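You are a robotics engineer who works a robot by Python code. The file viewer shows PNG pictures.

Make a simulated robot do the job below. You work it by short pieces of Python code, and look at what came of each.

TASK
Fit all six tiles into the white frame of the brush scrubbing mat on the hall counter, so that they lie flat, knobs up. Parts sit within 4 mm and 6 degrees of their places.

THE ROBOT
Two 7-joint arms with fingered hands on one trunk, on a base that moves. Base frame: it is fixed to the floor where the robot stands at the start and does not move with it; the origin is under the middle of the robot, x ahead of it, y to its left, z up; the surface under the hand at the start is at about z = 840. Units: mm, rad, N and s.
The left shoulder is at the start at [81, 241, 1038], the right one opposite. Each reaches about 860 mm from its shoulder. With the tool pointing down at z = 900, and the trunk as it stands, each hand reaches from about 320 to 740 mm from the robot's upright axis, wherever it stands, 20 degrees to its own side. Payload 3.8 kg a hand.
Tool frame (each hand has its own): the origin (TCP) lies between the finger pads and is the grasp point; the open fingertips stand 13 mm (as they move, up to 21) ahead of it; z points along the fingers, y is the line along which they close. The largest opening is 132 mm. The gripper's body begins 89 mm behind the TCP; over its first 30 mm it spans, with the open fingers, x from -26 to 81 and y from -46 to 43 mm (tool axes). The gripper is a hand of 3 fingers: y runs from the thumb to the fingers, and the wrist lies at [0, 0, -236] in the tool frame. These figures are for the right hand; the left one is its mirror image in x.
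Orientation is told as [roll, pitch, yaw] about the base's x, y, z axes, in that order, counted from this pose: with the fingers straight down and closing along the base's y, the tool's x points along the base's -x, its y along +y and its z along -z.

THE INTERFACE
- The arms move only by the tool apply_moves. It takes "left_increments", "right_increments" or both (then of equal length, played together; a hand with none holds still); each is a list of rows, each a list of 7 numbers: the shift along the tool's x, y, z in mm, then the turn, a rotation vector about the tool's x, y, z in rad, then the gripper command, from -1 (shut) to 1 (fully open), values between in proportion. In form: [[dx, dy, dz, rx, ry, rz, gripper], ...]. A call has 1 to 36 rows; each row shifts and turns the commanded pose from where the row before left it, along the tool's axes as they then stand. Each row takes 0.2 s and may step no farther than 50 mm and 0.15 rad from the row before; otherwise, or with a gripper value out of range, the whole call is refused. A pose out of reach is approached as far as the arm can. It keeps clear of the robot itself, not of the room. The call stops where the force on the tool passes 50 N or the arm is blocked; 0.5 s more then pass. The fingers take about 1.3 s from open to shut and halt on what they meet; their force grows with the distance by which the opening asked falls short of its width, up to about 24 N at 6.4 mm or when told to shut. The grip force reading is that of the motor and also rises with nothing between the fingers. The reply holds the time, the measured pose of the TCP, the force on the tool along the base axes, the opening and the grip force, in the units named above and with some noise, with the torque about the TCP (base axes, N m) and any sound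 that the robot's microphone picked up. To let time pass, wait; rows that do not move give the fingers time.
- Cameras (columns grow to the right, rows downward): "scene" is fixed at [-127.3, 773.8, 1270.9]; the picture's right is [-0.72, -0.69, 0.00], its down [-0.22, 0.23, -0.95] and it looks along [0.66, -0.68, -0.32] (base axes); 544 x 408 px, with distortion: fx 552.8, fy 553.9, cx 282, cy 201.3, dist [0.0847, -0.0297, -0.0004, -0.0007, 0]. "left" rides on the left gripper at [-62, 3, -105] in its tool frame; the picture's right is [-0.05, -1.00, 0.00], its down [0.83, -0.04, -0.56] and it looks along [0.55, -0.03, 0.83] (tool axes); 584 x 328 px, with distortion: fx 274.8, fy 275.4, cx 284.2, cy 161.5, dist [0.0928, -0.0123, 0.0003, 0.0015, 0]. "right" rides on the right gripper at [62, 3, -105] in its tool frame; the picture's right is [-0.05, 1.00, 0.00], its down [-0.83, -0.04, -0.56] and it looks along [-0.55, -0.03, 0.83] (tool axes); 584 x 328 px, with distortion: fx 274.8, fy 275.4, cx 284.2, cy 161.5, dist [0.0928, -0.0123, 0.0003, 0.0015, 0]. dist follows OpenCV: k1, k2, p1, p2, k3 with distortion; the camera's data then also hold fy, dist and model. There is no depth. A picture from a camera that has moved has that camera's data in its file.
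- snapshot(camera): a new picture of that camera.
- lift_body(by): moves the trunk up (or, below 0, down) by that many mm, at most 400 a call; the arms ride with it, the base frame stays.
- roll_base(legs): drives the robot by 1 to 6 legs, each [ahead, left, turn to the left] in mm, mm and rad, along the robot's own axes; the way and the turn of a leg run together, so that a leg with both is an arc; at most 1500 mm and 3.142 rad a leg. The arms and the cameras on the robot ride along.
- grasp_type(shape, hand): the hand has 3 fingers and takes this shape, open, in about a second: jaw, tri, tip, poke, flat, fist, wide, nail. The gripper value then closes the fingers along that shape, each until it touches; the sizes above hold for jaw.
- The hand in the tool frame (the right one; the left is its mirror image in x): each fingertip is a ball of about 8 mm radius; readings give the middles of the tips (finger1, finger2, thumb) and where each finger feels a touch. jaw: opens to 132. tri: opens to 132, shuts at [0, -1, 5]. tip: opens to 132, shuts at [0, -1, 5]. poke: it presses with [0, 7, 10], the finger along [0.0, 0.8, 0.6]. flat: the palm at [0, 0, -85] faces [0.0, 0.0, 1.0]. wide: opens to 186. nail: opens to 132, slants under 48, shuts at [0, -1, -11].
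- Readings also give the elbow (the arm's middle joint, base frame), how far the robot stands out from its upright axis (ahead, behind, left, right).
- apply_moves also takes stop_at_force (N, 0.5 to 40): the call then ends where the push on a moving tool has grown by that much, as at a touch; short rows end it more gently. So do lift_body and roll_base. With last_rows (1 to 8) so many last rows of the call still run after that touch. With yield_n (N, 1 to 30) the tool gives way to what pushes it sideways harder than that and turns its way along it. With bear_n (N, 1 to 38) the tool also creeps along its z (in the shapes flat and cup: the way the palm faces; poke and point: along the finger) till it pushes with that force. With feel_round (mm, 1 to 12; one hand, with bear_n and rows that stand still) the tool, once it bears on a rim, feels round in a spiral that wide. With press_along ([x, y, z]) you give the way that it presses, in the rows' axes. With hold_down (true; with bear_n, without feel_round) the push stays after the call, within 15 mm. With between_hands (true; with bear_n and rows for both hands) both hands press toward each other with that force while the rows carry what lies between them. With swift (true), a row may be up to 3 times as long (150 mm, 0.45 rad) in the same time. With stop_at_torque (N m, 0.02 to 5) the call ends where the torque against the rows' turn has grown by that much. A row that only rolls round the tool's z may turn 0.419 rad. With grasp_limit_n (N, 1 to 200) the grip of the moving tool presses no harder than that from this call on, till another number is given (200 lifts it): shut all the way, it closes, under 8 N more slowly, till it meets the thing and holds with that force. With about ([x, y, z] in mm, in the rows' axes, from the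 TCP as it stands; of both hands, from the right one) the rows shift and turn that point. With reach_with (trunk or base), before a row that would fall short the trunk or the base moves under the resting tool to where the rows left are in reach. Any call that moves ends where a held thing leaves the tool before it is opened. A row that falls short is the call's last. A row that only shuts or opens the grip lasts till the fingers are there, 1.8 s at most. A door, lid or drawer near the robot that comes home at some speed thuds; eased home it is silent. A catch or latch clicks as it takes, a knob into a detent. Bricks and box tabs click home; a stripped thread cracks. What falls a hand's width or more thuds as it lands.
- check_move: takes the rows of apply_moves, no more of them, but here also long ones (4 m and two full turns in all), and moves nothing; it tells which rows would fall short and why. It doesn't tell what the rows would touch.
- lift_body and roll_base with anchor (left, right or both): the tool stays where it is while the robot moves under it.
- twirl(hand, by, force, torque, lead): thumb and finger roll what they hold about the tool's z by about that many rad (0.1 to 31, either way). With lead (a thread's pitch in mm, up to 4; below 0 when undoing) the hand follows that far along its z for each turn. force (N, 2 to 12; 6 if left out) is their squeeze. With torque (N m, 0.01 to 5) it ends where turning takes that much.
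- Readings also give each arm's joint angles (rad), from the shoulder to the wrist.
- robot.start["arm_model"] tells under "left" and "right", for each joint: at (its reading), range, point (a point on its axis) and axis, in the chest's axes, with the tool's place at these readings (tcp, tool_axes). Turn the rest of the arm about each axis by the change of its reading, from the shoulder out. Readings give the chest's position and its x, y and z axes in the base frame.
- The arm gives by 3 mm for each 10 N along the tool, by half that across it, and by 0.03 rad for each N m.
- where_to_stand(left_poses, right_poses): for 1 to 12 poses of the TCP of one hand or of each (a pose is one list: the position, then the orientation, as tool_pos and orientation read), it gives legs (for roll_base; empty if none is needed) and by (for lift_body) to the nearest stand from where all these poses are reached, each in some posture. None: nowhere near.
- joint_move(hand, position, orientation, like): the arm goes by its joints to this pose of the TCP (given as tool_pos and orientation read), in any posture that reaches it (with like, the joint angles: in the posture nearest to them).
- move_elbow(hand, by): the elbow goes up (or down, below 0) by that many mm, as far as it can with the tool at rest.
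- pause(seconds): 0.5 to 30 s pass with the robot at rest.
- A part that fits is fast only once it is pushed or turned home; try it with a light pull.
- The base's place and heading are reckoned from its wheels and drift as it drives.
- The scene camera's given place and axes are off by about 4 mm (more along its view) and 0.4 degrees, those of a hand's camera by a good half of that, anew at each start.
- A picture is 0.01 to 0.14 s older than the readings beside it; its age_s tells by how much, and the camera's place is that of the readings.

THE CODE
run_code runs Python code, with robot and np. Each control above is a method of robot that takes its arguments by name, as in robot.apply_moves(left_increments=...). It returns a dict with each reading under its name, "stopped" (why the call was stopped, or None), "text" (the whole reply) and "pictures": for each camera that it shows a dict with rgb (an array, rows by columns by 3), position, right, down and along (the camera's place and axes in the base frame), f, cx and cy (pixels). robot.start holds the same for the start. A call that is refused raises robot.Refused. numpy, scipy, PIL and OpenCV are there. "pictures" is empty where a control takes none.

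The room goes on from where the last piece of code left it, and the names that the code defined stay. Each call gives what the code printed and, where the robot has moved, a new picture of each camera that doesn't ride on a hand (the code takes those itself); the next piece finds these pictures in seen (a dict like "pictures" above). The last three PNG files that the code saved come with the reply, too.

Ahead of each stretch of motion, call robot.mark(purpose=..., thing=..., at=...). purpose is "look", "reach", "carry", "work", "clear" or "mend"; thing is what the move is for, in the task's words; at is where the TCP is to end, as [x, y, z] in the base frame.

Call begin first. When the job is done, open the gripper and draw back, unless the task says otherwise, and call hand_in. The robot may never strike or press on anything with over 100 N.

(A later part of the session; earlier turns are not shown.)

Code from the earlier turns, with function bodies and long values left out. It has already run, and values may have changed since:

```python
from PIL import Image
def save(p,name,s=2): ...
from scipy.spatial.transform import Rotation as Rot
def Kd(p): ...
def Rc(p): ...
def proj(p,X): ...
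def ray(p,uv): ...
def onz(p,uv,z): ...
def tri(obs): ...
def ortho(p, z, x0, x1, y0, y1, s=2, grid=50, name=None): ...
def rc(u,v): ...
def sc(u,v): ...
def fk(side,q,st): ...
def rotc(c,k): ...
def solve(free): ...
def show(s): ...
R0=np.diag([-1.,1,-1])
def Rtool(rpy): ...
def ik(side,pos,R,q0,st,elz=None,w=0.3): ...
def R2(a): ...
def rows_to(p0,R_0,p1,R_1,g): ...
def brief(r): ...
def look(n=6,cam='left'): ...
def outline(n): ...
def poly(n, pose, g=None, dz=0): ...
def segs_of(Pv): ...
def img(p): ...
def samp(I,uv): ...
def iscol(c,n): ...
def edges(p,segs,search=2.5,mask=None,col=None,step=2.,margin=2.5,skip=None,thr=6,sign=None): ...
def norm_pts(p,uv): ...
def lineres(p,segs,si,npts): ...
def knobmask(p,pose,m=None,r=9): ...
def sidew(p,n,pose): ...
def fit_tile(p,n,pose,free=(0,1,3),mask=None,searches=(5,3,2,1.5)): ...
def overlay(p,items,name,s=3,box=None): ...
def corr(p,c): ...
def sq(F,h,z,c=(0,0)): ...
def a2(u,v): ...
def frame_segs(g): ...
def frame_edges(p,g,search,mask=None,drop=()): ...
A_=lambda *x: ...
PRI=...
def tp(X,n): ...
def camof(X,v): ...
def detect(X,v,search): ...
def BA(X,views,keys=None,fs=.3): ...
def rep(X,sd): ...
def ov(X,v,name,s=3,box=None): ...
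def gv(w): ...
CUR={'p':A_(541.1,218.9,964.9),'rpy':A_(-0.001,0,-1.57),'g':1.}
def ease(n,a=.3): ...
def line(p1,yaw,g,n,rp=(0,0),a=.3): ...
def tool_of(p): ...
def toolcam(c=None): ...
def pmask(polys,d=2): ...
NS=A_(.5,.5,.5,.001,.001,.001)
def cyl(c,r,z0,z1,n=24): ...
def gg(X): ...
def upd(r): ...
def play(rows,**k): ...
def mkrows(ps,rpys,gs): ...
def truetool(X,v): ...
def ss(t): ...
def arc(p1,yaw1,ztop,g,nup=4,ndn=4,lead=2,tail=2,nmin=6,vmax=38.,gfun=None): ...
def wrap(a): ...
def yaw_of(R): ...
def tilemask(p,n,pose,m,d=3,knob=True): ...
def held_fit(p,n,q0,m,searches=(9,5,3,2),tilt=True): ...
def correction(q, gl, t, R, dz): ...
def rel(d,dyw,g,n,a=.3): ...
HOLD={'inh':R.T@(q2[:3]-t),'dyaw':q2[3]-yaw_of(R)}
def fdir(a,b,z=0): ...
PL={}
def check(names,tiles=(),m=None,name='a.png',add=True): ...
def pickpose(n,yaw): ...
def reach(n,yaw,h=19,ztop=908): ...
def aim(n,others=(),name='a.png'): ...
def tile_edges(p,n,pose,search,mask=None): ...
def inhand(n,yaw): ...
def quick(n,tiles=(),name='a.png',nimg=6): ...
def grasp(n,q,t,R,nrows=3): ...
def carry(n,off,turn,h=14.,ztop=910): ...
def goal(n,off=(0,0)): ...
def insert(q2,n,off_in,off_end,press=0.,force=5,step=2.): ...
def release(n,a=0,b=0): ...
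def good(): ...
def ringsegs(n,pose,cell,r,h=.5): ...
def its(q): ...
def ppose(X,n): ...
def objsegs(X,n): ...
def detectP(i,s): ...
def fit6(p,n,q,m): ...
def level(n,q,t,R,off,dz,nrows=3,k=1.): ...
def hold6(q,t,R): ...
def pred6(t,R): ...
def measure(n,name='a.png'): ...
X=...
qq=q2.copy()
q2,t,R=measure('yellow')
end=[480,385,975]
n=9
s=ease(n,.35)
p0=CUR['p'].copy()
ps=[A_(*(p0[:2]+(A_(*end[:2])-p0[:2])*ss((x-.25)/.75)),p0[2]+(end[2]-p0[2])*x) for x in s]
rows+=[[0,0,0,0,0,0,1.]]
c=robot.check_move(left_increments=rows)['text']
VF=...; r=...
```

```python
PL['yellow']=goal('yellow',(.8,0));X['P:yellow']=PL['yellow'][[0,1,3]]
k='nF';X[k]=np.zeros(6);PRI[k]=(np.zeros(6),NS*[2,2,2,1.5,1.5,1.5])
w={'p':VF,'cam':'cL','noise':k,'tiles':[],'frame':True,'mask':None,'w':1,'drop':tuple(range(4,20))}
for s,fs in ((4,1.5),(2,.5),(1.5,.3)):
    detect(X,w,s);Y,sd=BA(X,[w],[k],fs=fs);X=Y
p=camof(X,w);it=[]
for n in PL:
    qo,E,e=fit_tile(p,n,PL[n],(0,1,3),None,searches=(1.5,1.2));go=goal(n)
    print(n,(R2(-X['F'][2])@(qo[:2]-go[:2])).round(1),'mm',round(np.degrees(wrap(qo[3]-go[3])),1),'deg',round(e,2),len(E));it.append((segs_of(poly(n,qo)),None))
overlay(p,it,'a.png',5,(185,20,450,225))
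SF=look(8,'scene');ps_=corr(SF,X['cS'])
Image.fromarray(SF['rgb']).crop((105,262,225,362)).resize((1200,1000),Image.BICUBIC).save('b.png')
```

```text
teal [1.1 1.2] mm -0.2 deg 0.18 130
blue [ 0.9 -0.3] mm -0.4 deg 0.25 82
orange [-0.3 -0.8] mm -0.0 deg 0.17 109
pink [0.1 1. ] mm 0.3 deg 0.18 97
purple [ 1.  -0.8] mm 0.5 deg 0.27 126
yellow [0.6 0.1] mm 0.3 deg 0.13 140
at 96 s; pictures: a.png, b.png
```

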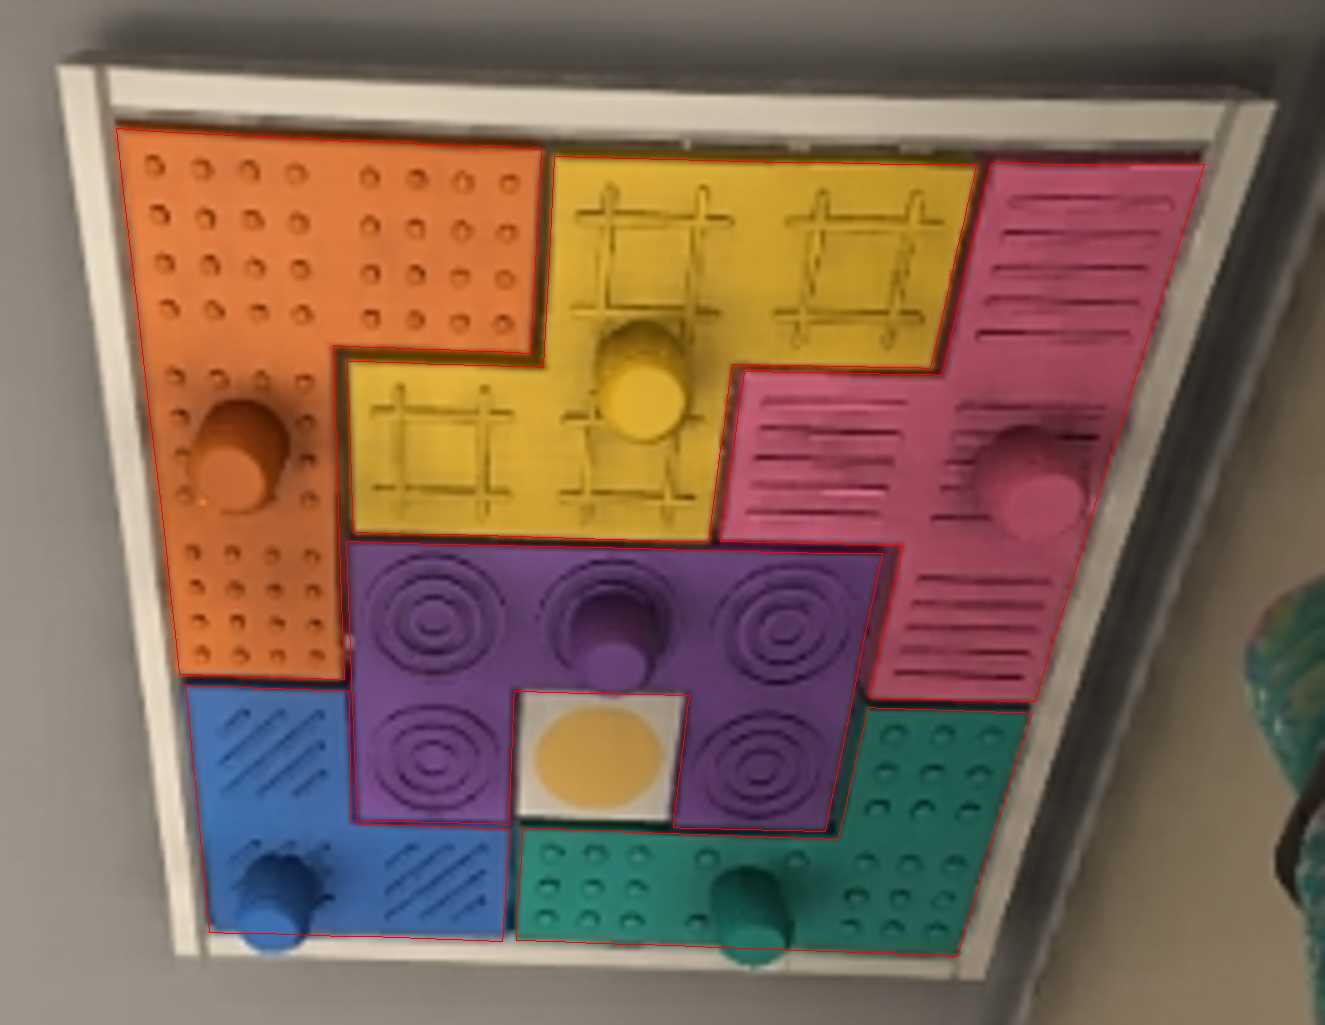

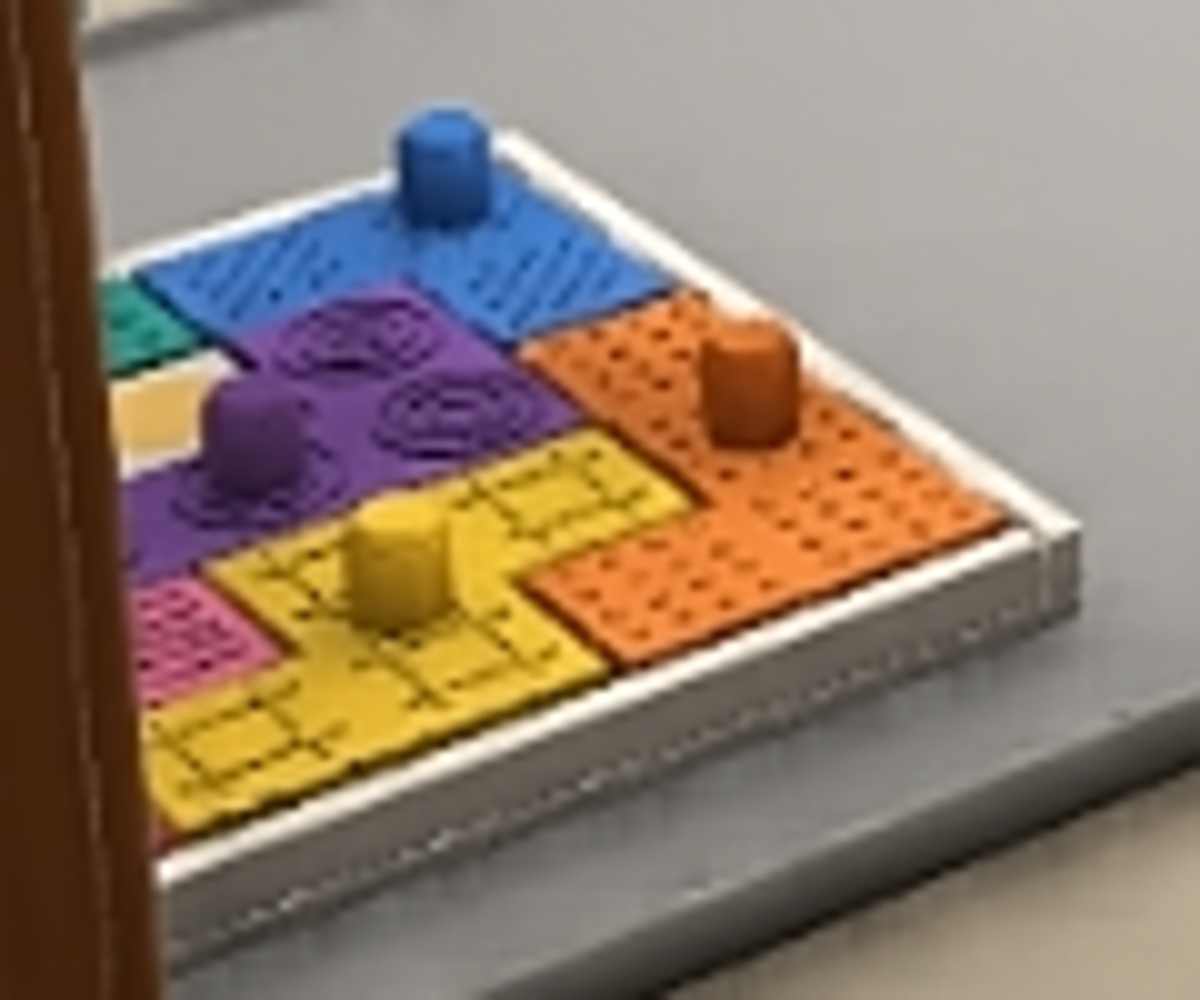

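Request:
hand_in()

```text
Handed in.
```

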